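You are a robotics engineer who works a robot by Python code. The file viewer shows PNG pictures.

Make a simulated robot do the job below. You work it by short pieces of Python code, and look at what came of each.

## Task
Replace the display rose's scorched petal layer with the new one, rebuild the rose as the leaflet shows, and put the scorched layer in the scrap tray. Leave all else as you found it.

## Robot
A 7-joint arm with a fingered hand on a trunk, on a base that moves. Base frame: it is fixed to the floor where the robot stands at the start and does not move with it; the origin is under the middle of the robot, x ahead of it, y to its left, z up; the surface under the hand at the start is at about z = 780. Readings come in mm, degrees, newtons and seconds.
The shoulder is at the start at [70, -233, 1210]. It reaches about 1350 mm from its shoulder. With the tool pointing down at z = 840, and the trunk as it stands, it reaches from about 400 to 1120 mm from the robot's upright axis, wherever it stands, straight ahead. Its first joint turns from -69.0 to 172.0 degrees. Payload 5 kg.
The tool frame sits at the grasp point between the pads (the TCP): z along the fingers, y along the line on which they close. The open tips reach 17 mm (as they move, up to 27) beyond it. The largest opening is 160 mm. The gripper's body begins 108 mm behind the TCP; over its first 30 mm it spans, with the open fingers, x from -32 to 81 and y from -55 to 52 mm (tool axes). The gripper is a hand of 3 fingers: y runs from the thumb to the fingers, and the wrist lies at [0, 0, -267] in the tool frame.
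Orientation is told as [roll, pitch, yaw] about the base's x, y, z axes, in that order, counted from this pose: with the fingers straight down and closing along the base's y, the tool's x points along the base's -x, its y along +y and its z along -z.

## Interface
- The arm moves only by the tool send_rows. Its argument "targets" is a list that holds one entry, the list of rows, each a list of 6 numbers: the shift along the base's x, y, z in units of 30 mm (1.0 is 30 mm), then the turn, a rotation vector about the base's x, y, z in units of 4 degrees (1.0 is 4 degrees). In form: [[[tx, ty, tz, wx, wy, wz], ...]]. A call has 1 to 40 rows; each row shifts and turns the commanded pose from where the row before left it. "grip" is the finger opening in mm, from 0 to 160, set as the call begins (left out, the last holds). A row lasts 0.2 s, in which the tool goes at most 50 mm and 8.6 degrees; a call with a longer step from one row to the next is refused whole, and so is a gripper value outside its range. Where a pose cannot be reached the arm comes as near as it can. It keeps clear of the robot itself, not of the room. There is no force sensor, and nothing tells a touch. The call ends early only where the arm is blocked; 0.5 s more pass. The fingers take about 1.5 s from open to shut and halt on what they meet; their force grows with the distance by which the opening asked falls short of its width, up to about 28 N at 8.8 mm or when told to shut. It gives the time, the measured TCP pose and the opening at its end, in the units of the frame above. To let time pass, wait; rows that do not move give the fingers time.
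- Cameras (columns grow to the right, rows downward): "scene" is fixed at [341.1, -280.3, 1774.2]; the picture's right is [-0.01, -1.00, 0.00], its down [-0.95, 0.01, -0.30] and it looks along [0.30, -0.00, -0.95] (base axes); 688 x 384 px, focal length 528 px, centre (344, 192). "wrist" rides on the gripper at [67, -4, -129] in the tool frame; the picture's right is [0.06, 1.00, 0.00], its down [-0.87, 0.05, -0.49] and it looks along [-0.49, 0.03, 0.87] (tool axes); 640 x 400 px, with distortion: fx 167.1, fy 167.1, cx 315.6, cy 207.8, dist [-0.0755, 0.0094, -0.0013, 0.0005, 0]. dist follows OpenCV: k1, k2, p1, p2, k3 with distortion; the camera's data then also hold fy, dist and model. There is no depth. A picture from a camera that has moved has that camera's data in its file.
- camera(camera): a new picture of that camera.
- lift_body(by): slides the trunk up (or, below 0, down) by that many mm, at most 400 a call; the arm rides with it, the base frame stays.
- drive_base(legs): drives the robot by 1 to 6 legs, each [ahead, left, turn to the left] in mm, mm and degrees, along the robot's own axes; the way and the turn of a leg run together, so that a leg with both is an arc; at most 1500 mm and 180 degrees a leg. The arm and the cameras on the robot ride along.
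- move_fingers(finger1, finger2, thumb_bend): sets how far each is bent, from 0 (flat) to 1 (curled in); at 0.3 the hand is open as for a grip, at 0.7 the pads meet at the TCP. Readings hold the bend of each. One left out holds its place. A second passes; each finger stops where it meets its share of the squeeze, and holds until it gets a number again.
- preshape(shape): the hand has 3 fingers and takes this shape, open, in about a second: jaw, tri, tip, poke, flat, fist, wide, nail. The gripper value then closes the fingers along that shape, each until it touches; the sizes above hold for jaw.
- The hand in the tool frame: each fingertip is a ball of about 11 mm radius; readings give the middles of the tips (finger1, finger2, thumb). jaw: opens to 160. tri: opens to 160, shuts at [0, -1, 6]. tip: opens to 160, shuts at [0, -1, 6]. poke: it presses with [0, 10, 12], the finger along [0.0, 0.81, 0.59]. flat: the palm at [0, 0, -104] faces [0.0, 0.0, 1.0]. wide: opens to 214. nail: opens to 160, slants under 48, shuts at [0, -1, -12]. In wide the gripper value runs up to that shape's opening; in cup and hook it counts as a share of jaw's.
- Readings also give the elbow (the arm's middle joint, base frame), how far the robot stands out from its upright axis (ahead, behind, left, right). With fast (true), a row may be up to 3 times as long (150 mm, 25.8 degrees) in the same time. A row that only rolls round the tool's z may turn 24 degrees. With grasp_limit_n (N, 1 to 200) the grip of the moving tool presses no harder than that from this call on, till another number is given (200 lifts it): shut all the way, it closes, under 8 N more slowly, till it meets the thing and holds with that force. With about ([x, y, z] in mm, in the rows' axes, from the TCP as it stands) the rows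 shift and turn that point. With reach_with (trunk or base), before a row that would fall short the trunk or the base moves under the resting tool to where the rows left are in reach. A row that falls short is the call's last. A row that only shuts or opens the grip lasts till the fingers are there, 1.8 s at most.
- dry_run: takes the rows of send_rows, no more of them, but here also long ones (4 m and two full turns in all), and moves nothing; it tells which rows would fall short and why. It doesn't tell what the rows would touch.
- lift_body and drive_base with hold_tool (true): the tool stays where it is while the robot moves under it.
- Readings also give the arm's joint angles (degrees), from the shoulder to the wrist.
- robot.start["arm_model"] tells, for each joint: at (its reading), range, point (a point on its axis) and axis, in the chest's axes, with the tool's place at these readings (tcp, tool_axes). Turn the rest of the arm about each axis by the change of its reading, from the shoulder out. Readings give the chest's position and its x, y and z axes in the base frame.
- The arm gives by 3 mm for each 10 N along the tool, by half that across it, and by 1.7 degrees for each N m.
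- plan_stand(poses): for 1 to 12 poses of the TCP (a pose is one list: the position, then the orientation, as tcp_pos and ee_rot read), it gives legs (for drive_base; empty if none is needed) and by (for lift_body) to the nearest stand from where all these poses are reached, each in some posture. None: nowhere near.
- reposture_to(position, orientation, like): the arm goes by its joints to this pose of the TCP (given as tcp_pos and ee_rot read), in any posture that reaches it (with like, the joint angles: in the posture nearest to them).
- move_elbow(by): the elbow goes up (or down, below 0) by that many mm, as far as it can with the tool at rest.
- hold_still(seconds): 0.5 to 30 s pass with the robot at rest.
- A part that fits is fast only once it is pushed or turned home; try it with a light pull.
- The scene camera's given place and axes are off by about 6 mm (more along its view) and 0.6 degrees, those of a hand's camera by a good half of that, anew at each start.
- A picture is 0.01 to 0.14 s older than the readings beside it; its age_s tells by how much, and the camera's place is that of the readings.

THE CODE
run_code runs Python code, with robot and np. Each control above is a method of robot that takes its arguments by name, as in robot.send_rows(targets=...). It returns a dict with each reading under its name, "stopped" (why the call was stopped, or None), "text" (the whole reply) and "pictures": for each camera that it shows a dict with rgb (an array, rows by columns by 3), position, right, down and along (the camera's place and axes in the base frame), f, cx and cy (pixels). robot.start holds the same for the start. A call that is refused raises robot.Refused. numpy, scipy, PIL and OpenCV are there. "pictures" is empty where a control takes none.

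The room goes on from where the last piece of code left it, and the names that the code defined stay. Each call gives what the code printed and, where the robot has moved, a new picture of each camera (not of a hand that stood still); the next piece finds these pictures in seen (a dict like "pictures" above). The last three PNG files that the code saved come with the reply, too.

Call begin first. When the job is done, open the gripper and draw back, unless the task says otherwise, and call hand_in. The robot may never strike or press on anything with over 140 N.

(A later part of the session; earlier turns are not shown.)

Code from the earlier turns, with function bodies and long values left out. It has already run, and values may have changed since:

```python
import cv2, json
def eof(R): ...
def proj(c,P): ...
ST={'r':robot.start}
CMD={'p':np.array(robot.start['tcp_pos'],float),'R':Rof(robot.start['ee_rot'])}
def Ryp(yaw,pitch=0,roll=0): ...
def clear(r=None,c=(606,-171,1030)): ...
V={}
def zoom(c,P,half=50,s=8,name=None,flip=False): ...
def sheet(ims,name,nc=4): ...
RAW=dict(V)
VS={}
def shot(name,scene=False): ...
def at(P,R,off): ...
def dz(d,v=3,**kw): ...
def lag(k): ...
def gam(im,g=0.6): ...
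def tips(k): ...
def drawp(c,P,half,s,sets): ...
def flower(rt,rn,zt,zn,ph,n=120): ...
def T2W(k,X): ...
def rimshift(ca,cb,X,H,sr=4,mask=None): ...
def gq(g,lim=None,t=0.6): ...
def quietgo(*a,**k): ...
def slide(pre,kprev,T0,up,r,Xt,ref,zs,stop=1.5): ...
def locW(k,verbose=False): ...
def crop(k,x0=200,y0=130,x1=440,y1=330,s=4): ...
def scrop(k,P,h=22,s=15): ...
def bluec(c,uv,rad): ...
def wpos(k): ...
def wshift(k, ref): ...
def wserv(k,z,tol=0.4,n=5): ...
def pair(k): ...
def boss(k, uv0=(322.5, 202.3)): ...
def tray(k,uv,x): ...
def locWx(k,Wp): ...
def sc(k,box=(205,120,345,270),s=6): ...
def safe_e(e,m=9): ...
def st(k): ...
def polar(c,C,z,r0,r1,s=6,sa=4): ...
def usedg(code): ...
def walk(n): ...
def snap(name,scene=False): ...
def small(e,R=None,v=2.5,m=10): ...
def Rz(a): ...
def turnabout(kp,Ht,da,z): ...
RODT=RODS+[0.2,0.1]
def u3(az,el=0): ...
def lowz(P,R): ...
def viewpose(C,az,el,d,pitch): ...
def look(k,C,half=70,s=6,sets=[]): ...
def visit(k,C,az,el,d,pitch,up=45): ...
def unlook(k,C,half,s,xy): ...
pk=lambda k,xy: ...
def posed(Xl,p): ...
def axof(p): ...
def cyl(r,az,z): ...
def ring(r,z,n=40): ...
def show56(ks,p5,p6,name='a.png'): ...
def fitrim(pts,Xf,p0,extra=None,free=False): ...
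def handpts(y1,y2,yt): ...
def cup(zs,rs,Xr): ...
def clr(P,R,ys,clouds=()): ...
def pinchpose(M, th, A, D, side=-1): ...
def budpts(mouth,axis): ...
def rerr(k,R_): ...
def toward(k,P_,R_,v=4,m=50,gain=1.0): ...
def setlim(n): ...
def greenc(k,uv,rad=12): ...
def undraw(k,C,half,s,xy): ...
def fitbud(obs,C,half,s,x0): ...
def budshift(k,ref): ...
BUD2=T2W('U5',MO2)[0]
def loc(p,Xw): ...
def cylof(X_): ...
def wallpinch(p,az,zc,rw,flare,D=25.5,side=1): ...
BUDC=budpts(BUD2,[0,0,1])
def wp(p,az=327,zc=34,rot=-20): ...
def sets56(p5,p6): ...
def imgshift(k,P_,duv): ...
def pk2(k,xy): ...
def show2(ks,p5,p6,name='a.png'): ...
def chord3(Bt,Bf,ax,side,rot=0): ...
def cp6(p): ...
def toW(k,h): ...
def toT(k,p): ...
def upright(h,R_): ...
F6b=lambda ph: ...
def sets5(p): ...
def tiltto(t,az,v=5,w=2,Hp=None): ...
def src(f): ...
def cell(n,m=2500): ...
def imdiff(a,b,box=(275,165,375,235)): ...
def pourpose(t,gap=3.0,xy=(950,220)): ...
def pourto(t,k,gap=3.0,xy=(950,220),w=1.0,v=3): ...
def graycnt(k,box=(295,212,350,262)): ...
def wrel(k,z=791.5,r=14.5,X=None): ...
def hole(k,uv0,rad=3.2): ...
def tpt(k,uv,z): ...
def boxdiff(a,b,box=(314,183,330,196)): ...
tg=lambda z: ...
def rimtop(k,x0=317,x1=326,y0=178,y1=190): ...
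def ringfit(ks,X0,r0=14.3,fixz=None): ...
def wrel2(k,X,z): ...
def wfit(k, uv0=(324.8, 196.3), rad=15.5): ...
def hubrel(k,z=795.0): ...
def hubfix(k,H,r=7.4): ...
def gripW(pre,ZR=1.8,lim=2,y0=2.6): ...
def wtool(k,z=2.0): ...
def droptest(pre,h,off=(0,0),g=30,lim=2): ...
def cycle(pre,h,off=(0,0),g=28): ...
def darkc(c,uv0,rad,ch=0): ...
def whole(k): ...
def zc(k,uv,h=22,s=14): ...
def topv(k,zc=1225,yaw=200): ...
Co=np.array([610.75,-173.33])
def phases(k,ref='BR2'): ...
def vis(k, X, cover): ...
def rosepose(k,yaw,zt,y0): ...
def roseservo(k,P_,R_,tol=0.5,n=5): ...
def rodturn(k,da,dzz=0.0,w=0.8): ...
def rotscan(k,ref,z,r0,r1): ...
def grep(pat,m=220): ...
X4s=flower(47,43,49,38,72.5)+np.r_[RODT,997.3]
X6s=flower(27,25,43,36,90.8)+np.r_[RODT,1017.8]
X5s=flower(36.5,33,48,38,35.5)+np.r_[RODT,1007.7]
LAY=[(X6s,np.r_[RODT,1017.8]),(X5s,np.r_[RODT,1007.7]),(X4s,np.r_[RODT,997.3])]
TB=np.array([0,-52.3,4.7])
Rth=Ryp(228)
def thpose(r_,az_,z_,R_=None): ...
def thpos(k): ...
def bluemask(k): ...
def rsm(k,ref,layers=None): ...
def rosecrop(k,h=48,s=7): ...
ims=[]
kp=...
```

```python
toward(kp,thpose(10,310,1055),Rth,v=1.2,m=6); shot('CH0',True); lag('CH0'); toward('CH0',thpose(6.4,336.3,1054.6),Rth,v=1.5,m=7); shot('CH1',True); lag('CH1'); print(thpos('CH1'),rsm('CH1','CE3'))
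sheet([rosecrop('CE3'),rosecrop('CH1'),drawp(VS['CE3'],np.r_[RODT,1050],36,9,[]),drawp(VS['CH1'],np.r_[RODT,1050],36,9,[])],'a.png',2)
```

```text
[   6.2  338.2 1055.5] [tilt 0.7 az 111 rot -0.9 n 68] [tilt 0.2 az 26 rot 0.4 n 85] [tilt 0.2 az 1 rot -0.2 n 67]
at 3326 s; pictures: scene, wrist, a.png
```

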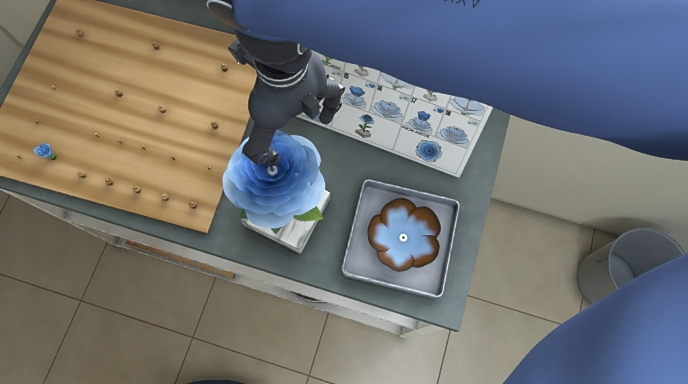

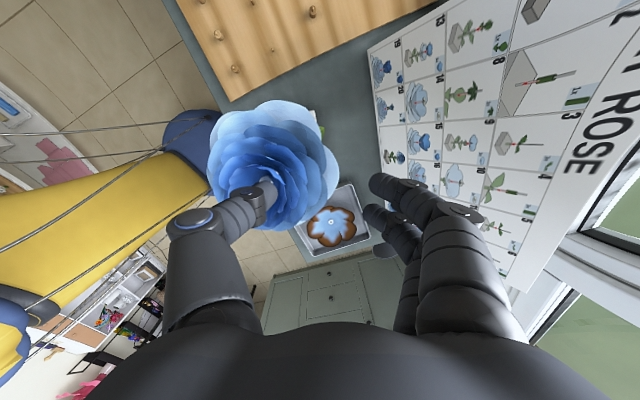

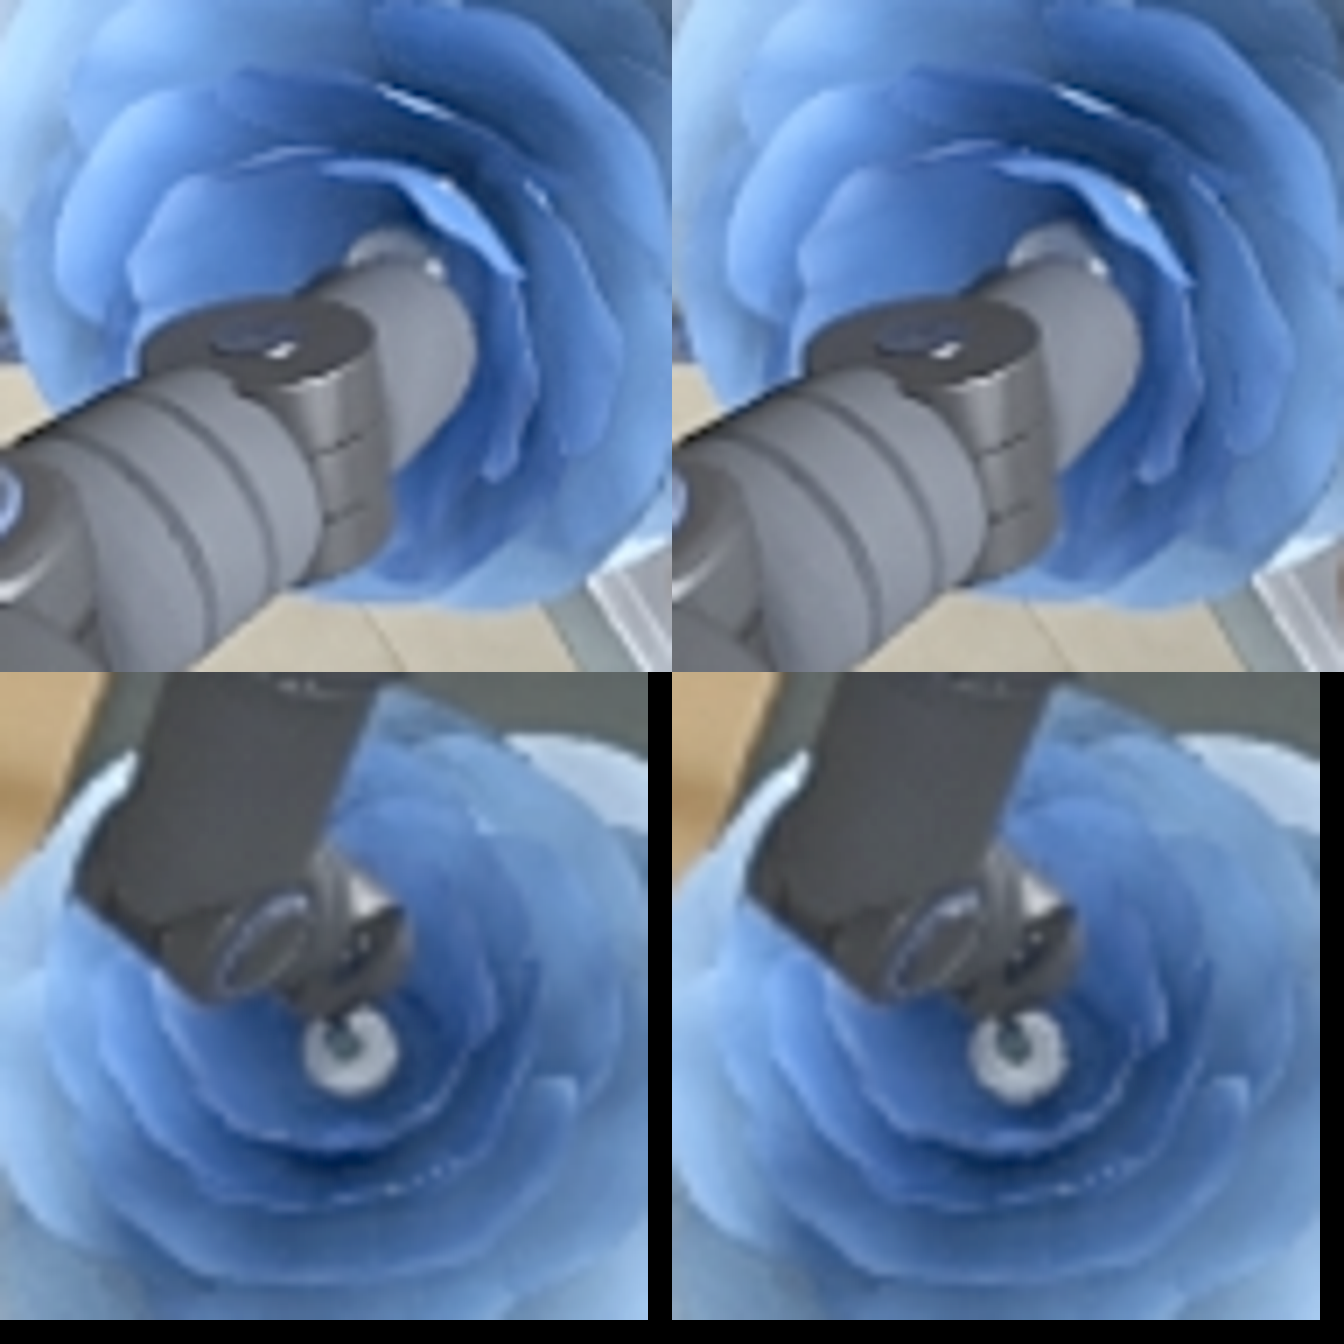

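```python
toward('CH1',thpose(3,343,1068),Rth,v=4,m=16); dz(22,v=8,quiet=True); gq(21,200,1.2); shot('CI0',True); lag('CI0'); print(ST['r']['opening'],ST['r']['fingertips'])
X6s=flower(27,25,43,36,89.7)+np.r_[RODT,1017.8]; LAY[0]=(X6s,np.r_[RODT,1017.8])
Pk,Rk=rosepose('',215.5,1070.5,1.7)
quietgo(CMD['p']+Pk+[0,0,22]-V['CI0']['tcp'],Rk@V['CI0']['R'].T@CMD['R'],v=10,w=4); shot('CI1',True); lag('CI1'); print(V['CI1']['tcp']-Pk,tips('CI1'))
toward('CI1',Pk+[0,0,9],Rk,v=3,m=20); shot('CI2',True); lag('CI2'); print(V['CI2']['tcp']-Pk,tips('CI2'),rsm('CI2','CI1'))
kp='CI2'; ims=[]
for i,h_ in enumerate((6,3.5,1.5,0)):
    toward(kp,Pk+[0,0,h_],Rk,v=1.5,m=5); kp='CJ%d'%i; shot(kp,True); lag(kp); o_=rsm(kp,'CI2'); print((V[kp]['tcp']-Pk).round(1),tips(kp),o_); ims.append(rosecrop(kp))
    if float(o_.split()[1])>1.5: break
sheet(ims[-2:]+[drawp(VS[kp],np.r_[RODT,1050],37,9,[])],'a.png',3)
```

```text
ERR [ 3.12 -4.9  -3.46]
21.9 [[15.4, 21.4, 6.2], [-14.5, 20.9, 5.9], [0.1, -22.6, 5.0]]
[ 1.41  1.03 21.76] [(26.7, 347, 1085.9), (23.0, 273, 1086.5), (24.1, 120, 1087.3)]
[0.09 0.23 8.67] [(25.7, 345, 1073.1), (23.8, 270, 1073.4), (24.1, 124, 1074.1)] [tilt 0.2 az 178 rot 1.0 n 38] [tilt 0.2 az 157 rot 0.7 n 47] [tilt 0.0 az 237 rot 0.3 n 45]
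[-0.  -0.1  6.2] [(25.6, 344, 1070.4), (24.0, 270, 1070.6), (23.9, 124, 1071.8)] [tilt 0.4 az 306 rot -0.2 n 43] [tilt 0.3 az 301 rot -0.1 n 59] [tilt 0.4 az 327 rot -0.4 n 51]
[0.4 0.6 3.6] [(25.8, 346, 1067.9), (23.4, 271, 1068.3), (24.3, 123, 1069.1)] [tilt 0.2 az 21 rot -0.0 n 44] [tilt 0.4 az 39 rot 1.3 n 58] [tilt 0.2 az 37 rot -0.2 n 47]
[-0.2 -0.3  1.6] [(25.5, 343, 1065.9), (24.3, 270, 1066.3), (23.8, 125, 1067.1)] [tilt 0.4 az 5 rot 0.6 n 42] [tilt 0.4 az 19 rot 0.5 n 55] [tilt 0.4 az 31 rot -0.3 n 48]
[-0.6 -0.6 -0.2] [(25.2, 342, 1064.1), (24.6, 268, 1064.4), (23.8, 126, 1065.3)] [tilt 0.2 az 10 rot 0.1 n 37] [tilt 0.3 az 41 rot 1.0 n 53] [tilt 0.4 az 4 rot 0.2 n 43]
at 3341 s; pictures: scene, wrist
```

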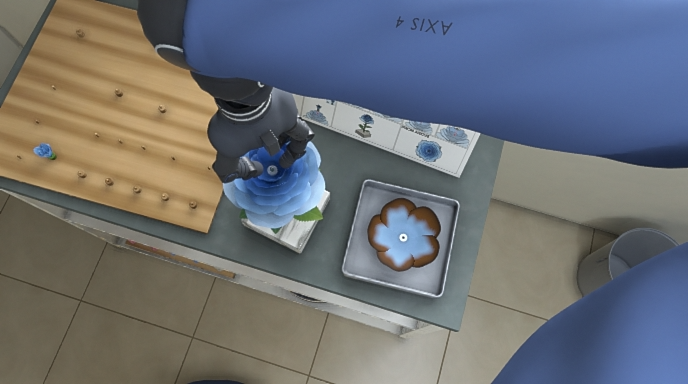

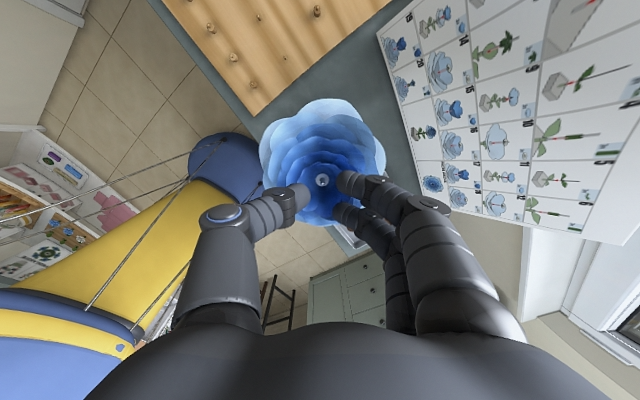

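```python
ims=[rosecrop(kp,42,6)]
for yw in (210.5,205.5,200.5):
    P_,R_=rosepose('',yw,1070.0,1.7)
    e_=P_-V[kp]['tcp']; assert np.abs(e_).max()<3
    quietgo(CMD['p']+e_*0.8,R_@V[kp]['R'].T@CMD['R'],v=1,w=0.8); kp='CK%d'%yw; shot(kp,True); lag(kp); o_=rsm(kp,'CJ3'); print(yw,(V[kp]['tcp']-P_).round(1),tips(kp),o_); ims.append(rosecrop(kp,42,6))
sheet(ims,'a.png',2)
sheet([drawp(VS[k_],np.r_[RODT,1050],36,7,[]) for k_ in ('CJ3','CK210','CK205','CK200')],'b.png',2)
```

```text
210.5 [0.5 0.1 0.6] [(26.0, 340, 1064.3), (23.7, 266, 1064.6), (23.9, 118, 1065.6)] [tilt 0.3 az 301 rot 0.3 n 44] [tilt 0.1 az 246 rot 1.0 n 57] [tilt 0.1 az 267 rot -0.3 n 46]
205.5 [0.2 0.1 0.2] [(25.7, 334, 1064.0), (23.7, 260, 1064.2), (24.1, 113, 1065.2)] [tilt 1.6 az 291 rot -6.0 n 39] [tilt 0.3 az 197 rot 2.3 n 50] [tilt 0.2 az 221 rot -1.1 n 36]
200.5 [0.1 0.3 0.4] [(25.5, 330, 1064.2), (23.5, 255, 1064.6), (24.4, 108, 1065.4)] [tilt 1.1 az 359 rot -9.4 n 29] [tilt 0.2 az 102 rot -0.4 n 45] [tilt 0.2 az 93 rot -1.5 n 29]
at 3347 s; pictures: scene, wrist, a.png, b.png
```

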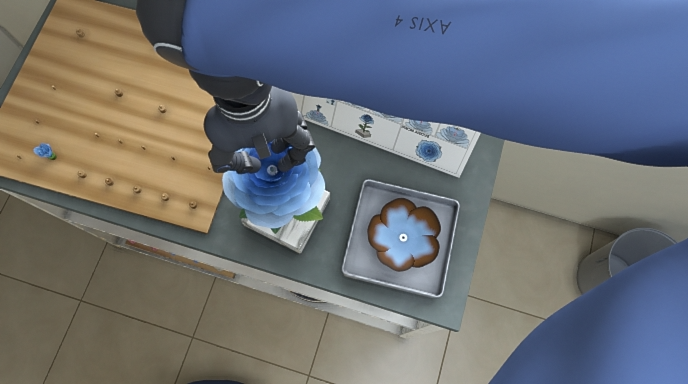

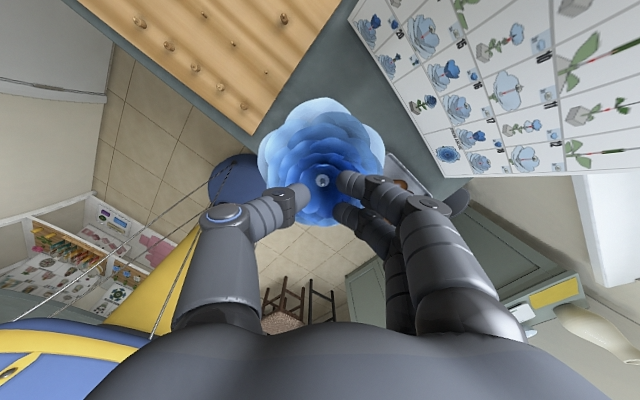

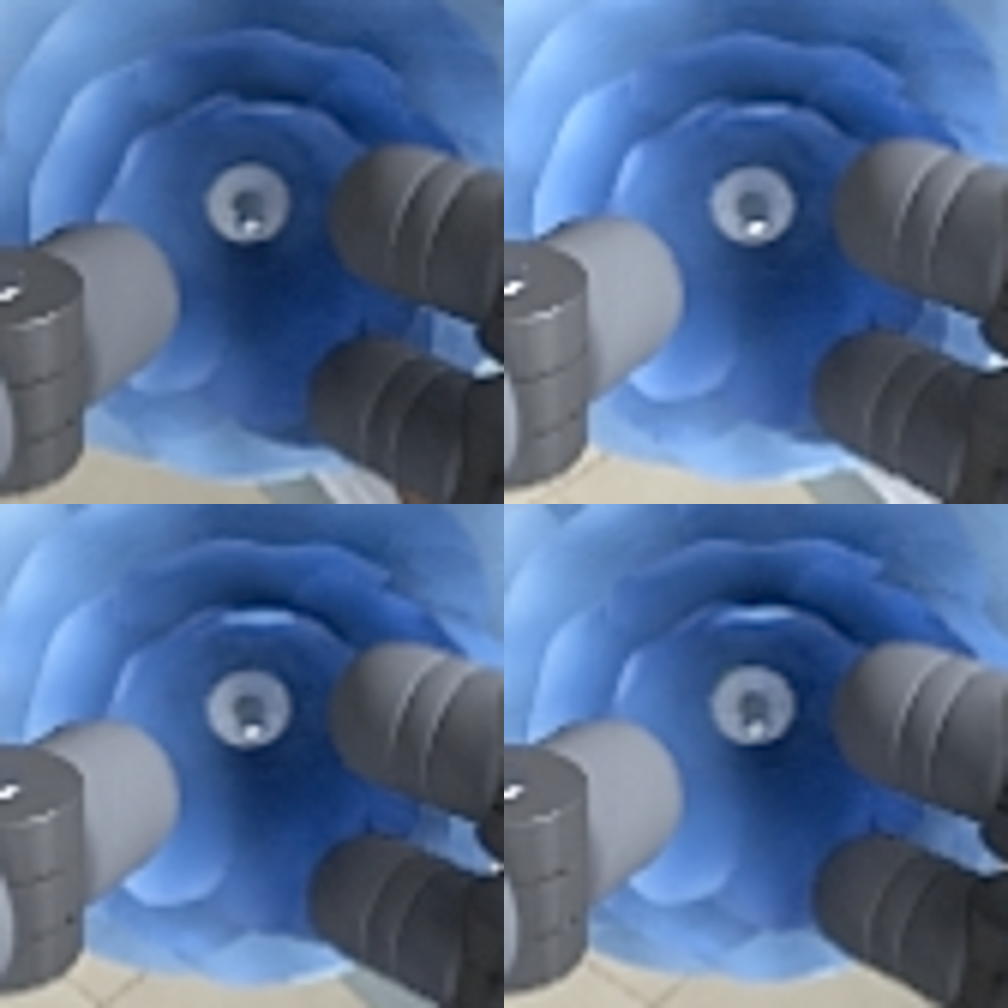

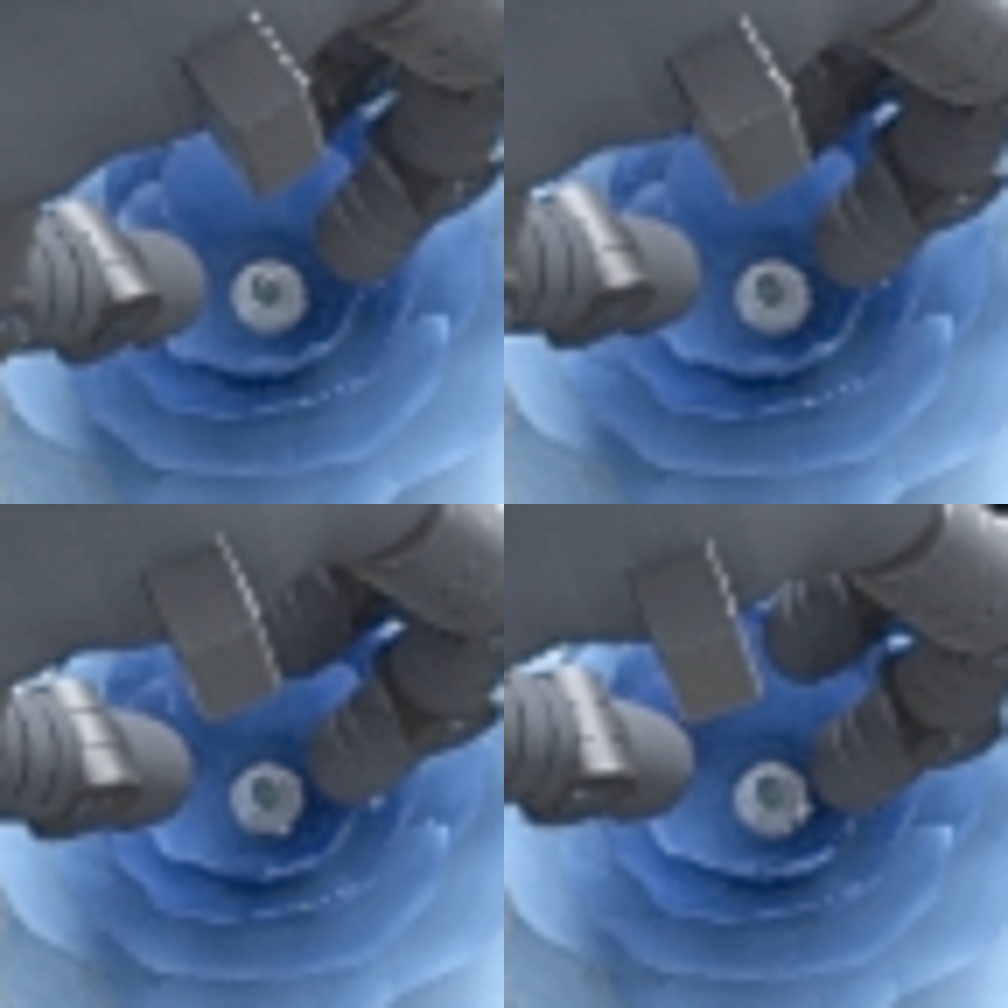

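```python
for yw in (196.3,192.2,196):
    P_,R_=rosepose('',yw,1070.0,1.7)
    e_=P_-V[kp]['tcp']; assert np.abs(e_).max()<3
    quietgo(CMD['p']+e_*0.8,R_@V[kp]['R'].T@CMD['R'],v=1,w=0.8); kq=kp; kp='CL%.0f'%(yw*10); shot(kp,True); lag(kp); o_=rsm(kp,kq); print(yw,(V[kp]['tcp']-P_).round(1),eof(V[kp]['R'])[2]%360,o_)
small([0,0,9],v=2); dz(15,v=8,quiet=True); gq(130,200,1.2); topv('CM1',1228)
print([rotscan('CM1','CD1',*a_) for a_ in ((1056,17,36),(1050,29,44),(1042,39,56))])
sheet([polar(V['CM1'],RODT,1056,15,50,s=7),polar(V['top0'],Co,1056,15,50,s=7),polar(V['CM1'],RODT,1025,35,85,s=6),polar(V['top0'],Co,1025,35,85,s=6)],'a.png',1)
sheet([drawp(V['top0'],np.r_[Co,1030],85,5,[]),drawp(V['CM1'],np.r_[RODT,1030],85,5,[])],'b.png',2)
```

```text
196.3 [ 0.7  0.3 -1.2] 196.16027868726937 [tilt 2.2 az 308 rot -1.4 n 36] [tilt 0.3 az 216 rot -0.1 n 44] [tilt 0.2 az 336 rot -1.9 n 39]
192.2 [-0.9  0.1  0.4] 192.55816253679535 [tilt 0.2 az 52 rot -1.3 n 41] [tilt 0.5 az 50 rot -1.3 n 45] [tilt 0.4 az 86 rot -0.7 n 45]
196 [-0.3  0.1  0.3] 195.69793668548328 [tilt 0.4 az 193 rot -0.3 n 39] [tilt 0.2 az 209 rot 0.1 n 50] [tilt 0.3 az 222 rot 0.6 n 47]
  ERR [ 5.36 -3.49 -4.03]
[ 613.05 -174.76 1227.53]
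[-20.0, -6.25, -4.5]
at 3361 s; pictures: scene, wrist, a.png, b.png
```

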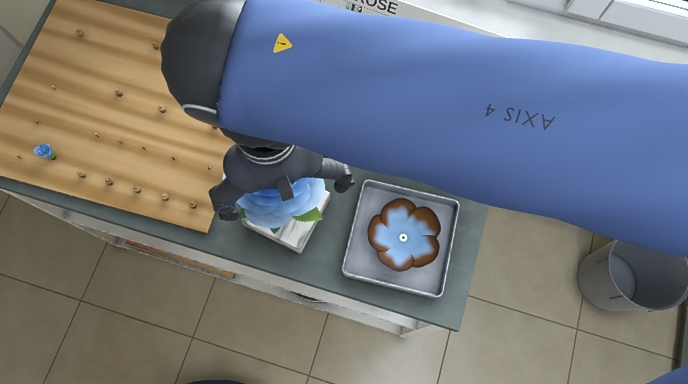

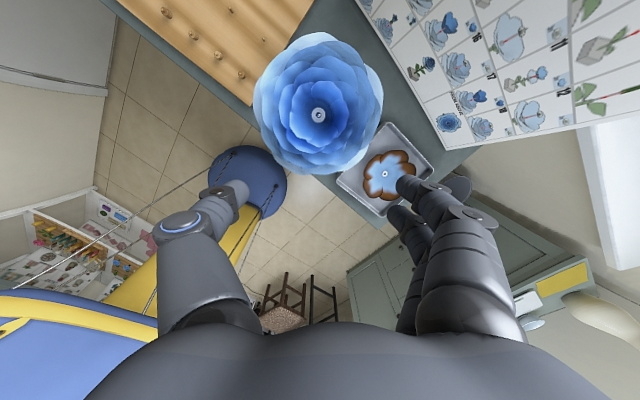

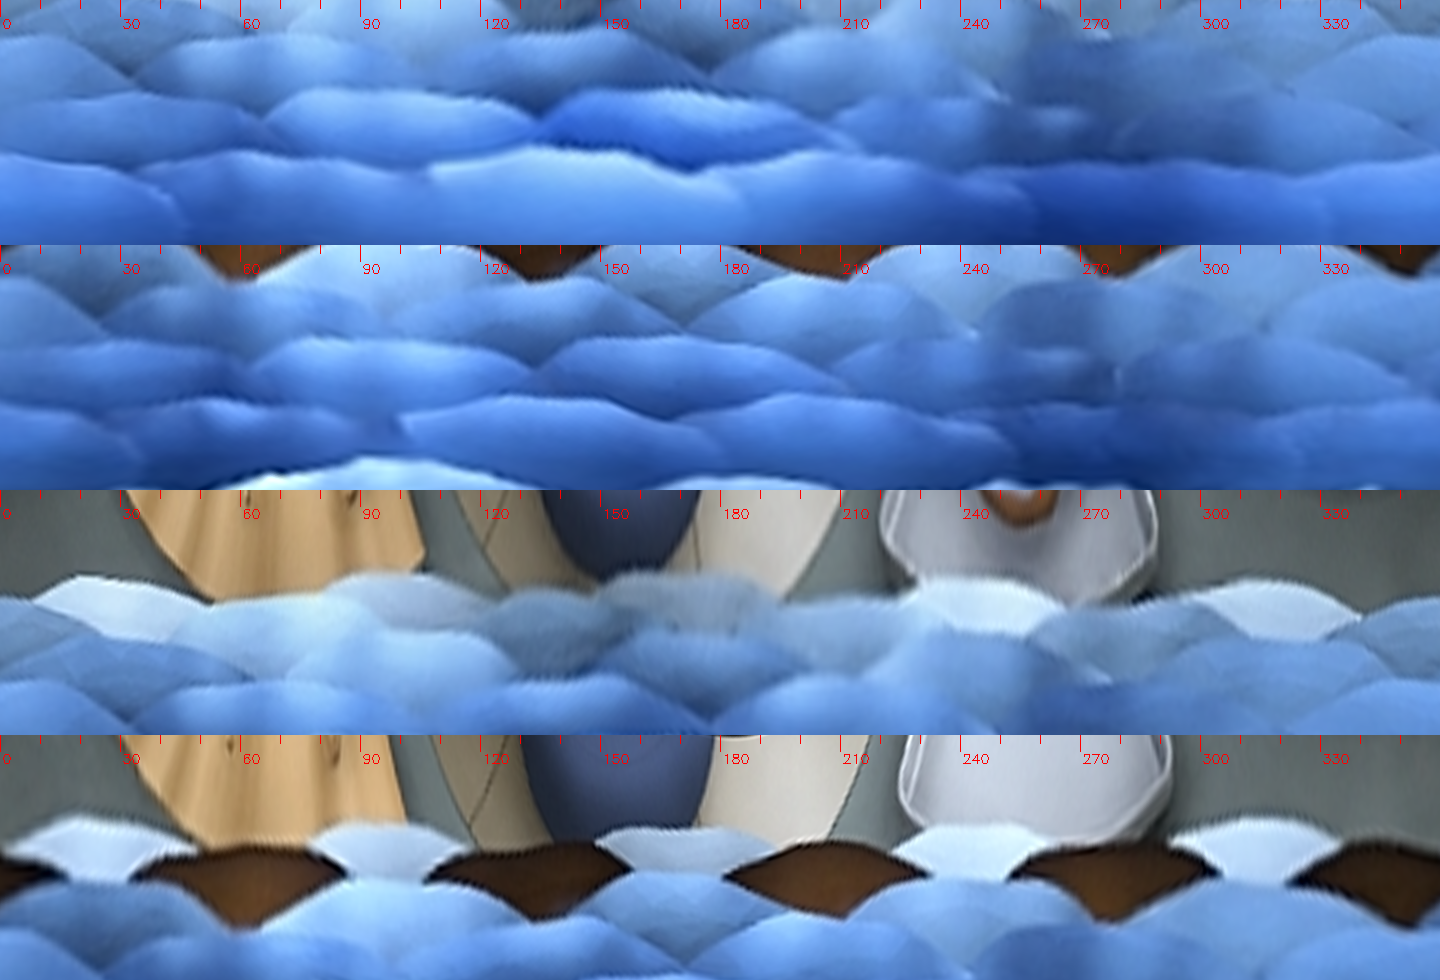

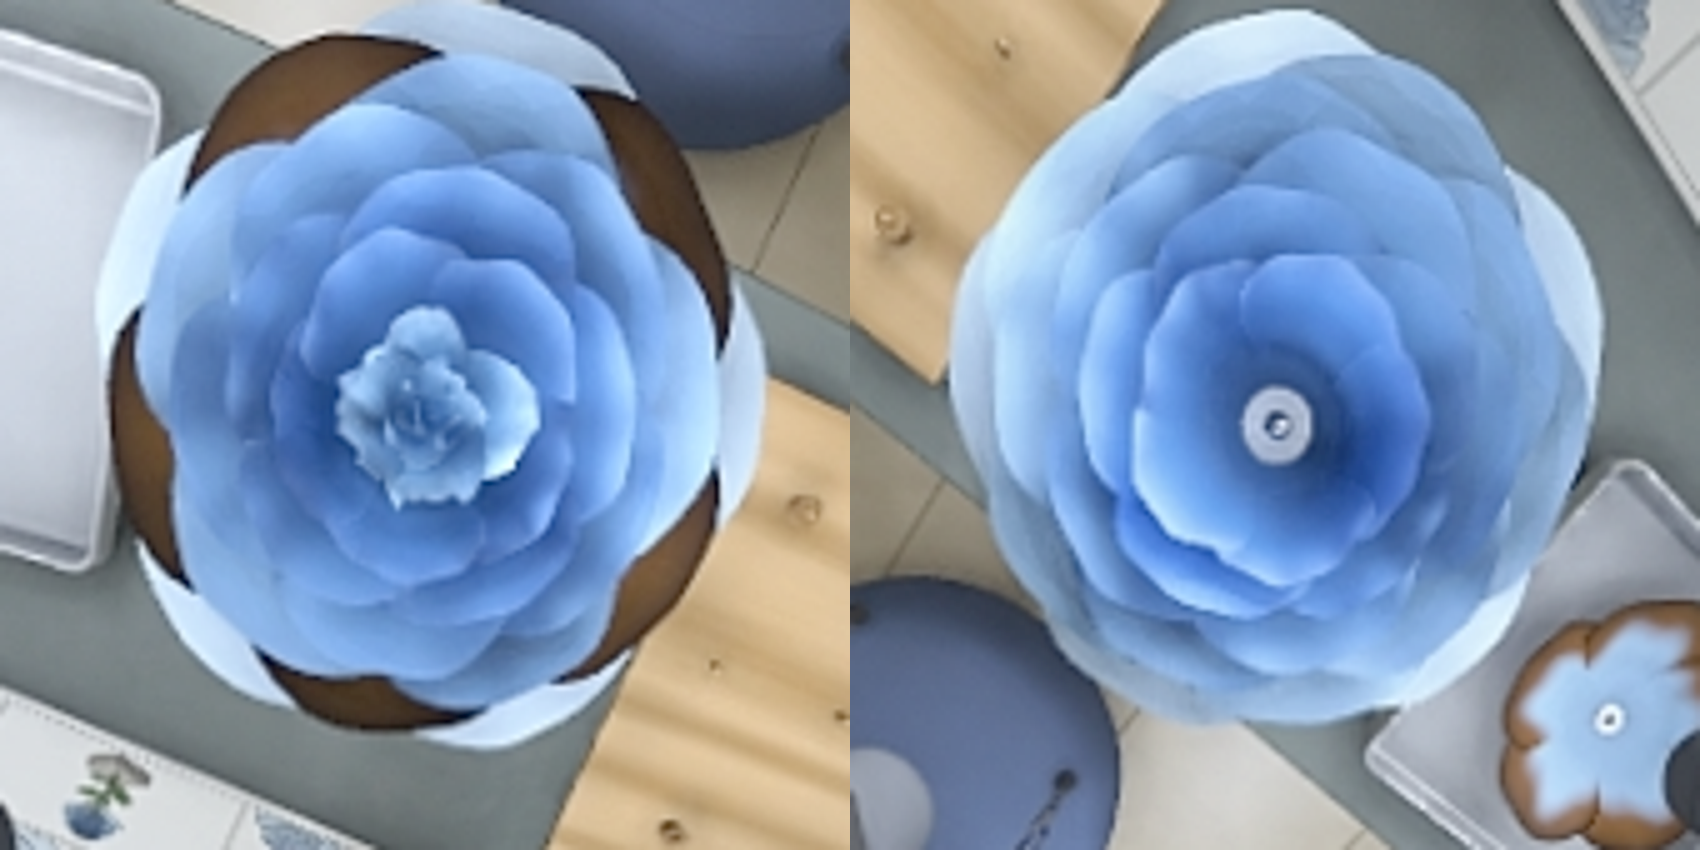

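```python
sheet([look(k_,np.r_[BUD2[:2],812],45,8,[(BUDC,(255,0,0))]) for k_ in ('U4','U5')]+[zoom(VS['CM1'],np.r_[BUD2[:2],812],22,16)],'a.png',2)
sheet([gam(crop(k_,270,150,380,250,6),0.8) for k_ in ('bud_2','bud_g','bud_3')],'b.png',3)
for k_ in ('bud_h','bud_1','bud_2','bud_g','bud_3','bud_4'): print(k_,V[k_]['tcp'].round(1),eof(V[k_]['R']),V[k_]['r']['opening'],V[k_]['r']['fingertips'])
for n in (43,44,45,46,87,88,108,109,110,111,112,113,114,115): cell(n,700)
```

```text
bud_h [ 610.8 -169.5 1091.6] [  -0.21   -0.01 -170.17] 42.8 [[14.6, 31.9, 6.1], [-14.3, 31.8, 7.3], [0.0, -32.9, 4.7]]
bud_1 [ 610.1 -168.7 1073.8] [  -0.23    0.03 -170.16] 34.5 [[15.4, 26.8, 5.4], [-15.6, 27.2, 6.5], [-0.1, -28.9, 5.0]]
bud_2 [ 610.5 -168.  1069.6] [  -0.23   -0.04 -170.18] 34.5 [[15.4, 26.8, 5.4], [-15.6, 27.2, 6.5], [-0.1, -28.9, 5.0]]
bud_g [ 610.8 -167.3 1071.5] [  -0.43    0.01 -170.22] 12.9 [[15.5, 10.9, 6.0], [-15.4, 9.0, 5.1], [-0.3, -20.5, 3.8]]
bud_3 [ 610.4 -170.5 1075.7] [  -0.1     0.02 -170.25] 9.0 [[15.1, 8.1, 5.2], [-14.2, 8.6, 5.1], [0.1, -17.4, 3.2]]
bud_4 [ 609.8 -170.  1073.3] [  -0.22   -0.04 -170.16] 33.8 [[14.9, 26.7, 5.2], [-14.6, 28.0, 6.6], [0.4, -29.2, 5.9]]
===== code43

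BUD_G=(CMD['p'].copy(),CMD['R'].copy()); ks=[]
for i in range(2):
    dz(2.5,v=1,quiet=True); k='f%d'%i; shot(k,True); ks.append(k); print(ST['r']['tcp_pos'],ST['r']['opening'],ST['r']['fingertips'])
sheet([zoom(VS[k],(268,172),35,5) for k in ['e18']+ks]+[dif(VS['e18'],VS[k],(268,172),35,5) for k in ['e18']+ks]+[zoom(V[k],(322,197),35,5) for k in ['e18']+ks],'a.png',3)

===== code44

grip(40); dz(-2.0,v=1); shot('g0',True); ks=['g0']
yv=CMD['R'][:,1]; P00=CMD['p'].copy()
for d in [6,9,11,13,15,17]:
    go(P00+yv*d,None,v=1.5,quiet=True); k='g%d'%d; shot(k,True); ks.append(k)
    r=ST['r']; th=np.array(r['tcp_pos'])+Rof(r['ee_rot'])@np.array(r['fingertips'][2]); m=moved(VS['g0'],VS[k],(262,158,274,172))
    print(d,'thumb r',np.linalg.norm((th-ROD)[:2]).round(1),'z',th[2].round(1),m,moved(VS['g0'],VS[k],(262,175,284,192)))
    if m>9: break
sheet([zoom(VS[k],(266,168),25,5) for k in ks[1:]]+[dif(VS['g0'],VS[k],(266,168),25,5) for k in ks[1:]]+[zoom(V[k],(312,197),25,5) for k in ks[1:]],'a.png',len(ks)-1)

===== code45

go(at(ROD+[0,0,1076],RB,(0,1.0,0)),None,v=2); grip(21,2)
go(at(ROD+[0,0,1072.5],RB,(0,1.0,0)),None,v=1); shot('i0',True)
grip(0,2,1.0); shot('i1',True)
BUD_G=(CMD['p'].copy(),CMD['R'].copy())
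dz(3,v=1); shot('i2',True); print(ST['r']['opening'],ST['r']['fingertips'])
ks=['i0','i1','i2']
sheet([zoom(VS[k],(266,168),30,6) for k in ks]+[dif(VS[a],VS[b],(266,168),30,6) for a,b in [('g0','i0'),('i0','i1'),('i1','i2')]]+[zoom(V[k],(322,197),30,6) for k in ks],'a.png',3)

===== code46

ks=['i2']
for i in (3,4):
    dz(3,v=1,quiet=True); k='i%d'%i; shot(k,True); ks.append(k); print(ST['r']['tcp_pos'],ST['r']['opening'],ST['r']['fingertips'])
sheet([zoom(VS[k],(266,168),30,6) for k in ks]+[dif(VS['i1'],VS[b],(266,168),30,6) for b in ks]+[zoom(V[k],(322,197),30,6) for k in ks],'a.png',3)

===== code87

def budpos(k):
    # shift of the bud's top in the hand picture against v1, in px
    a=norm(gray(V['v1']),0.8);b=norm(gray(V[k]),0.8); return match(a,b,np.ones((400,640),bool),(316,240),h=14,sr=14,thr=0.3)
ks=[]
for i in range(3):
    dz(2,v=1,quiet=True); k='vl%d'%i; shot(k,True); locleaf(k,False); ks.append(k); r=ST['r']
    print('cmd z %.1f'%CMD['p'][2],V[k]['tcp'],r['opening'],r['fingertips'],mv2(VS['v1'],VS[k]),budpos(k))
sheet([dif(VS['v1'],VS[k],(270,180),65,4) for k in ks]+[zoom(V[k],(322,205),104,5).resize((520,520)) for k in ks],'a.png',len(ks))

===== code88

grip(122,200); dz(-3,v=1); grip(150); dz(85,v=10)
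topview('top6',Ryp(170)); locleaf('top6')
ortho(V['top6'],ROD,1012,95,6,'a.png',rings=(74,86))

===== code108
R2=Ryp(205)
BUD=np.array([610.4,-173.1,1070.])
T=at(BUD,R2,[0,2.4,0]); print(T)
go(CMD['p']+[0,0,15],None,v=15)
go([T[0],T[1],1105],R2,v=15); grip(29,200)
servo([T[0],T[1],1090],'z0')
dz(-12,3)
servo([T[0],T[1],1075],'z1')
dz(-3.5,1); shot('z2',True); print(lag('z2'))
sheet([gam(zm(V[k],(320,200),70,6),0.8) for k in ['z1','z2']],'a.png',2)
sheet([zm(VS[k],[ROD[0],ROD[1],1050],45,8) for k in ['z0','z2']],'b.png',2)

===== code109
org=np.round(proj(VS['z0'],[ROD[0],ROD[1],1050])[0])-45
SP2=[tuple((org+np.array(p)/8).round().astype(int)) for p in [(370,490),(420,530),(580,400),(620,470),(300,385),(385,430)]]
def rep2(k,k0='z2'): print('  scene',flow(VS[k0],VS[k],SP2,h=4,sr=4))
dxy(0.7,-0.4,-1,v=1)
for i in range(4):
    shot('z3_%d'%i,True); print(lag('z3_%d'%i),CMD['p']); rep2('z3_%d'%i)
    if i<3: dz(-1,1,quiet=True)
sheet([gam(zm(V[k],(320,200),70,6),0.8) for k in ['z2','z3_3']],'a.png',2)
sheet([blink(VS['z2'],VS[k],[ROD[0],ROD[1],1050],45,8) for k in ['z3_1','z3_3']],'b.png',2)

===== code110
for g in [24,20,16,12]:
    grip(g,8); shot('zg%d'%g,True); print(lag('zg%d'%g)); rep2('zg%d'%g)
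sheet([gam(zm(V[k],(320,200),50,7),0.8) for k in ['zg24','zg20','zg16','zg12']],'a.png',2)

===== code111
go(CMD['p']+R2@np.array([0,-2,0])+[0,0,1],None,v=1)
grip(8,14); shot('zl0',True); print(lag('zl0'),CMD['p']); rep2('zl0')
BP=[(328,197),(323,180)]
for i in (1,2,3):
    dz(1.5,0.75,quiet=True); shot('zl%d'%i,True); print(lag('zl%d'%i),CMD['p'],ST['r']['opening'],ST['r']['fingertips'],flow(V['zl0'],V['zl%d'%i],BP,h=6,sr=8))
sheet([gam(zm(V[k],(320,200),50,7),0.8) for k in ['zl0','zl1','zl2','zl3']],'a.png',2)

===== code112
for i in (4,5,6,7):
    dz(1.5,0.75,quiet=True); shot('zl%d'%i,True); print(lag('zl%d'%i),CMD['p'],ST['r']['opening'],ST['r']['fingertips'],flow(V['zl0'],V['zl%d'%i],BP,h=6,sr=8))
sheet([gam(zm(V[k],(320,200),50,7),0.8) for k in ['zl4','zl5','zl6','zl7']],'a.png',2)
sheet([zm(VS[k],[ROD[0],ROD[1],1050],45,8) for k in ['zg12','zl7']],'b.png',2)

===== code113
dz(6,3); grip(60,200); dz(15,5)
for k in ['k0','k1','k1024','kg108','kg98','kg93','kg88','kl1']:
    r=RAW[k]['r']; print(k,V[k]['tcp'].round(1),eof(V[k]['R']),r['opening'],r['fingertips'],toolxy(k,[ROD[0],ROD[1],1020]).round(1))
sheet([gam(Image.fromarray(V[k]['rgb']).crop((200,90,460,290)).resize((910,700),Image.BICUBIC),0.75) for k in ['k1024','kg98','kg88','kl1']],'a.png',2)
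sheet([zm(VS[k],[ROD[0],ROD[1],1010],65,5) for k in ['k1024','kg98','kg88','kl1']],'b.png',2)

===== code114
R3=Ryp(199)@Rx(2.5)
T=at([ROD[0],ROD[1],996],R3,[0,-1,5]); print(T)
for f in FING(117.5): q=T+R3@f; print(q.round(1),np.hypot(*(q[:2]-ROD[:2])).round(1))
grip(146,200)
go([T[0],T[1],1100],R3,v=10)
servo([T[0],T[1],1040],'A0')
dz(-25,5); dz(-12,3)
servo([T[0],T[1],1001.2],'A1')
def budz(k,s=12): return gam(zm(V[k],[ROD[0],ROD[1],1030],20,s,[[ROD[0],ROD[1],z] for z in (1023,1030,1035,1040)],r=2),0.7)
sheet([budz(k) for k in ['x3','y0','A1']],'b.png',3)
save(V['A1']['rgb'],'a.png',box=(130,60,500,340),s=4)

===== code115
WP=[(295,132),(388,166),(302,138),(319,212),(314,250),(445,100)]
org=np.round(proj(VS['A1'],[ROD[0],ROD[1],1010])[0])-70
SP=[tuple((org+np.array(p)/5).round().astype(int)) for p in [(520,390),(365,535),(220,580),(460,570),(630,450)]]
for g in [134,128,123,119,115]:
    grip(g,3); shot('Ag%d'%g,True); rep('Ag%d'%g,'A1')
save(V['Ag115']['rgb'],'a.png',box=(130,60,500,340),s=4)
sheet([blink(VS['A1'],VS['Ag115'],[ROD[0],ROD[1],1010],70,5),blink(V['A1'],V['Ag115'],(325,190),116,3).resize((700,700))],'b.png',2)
at 3361 s; pictures: a.png, b.png
```

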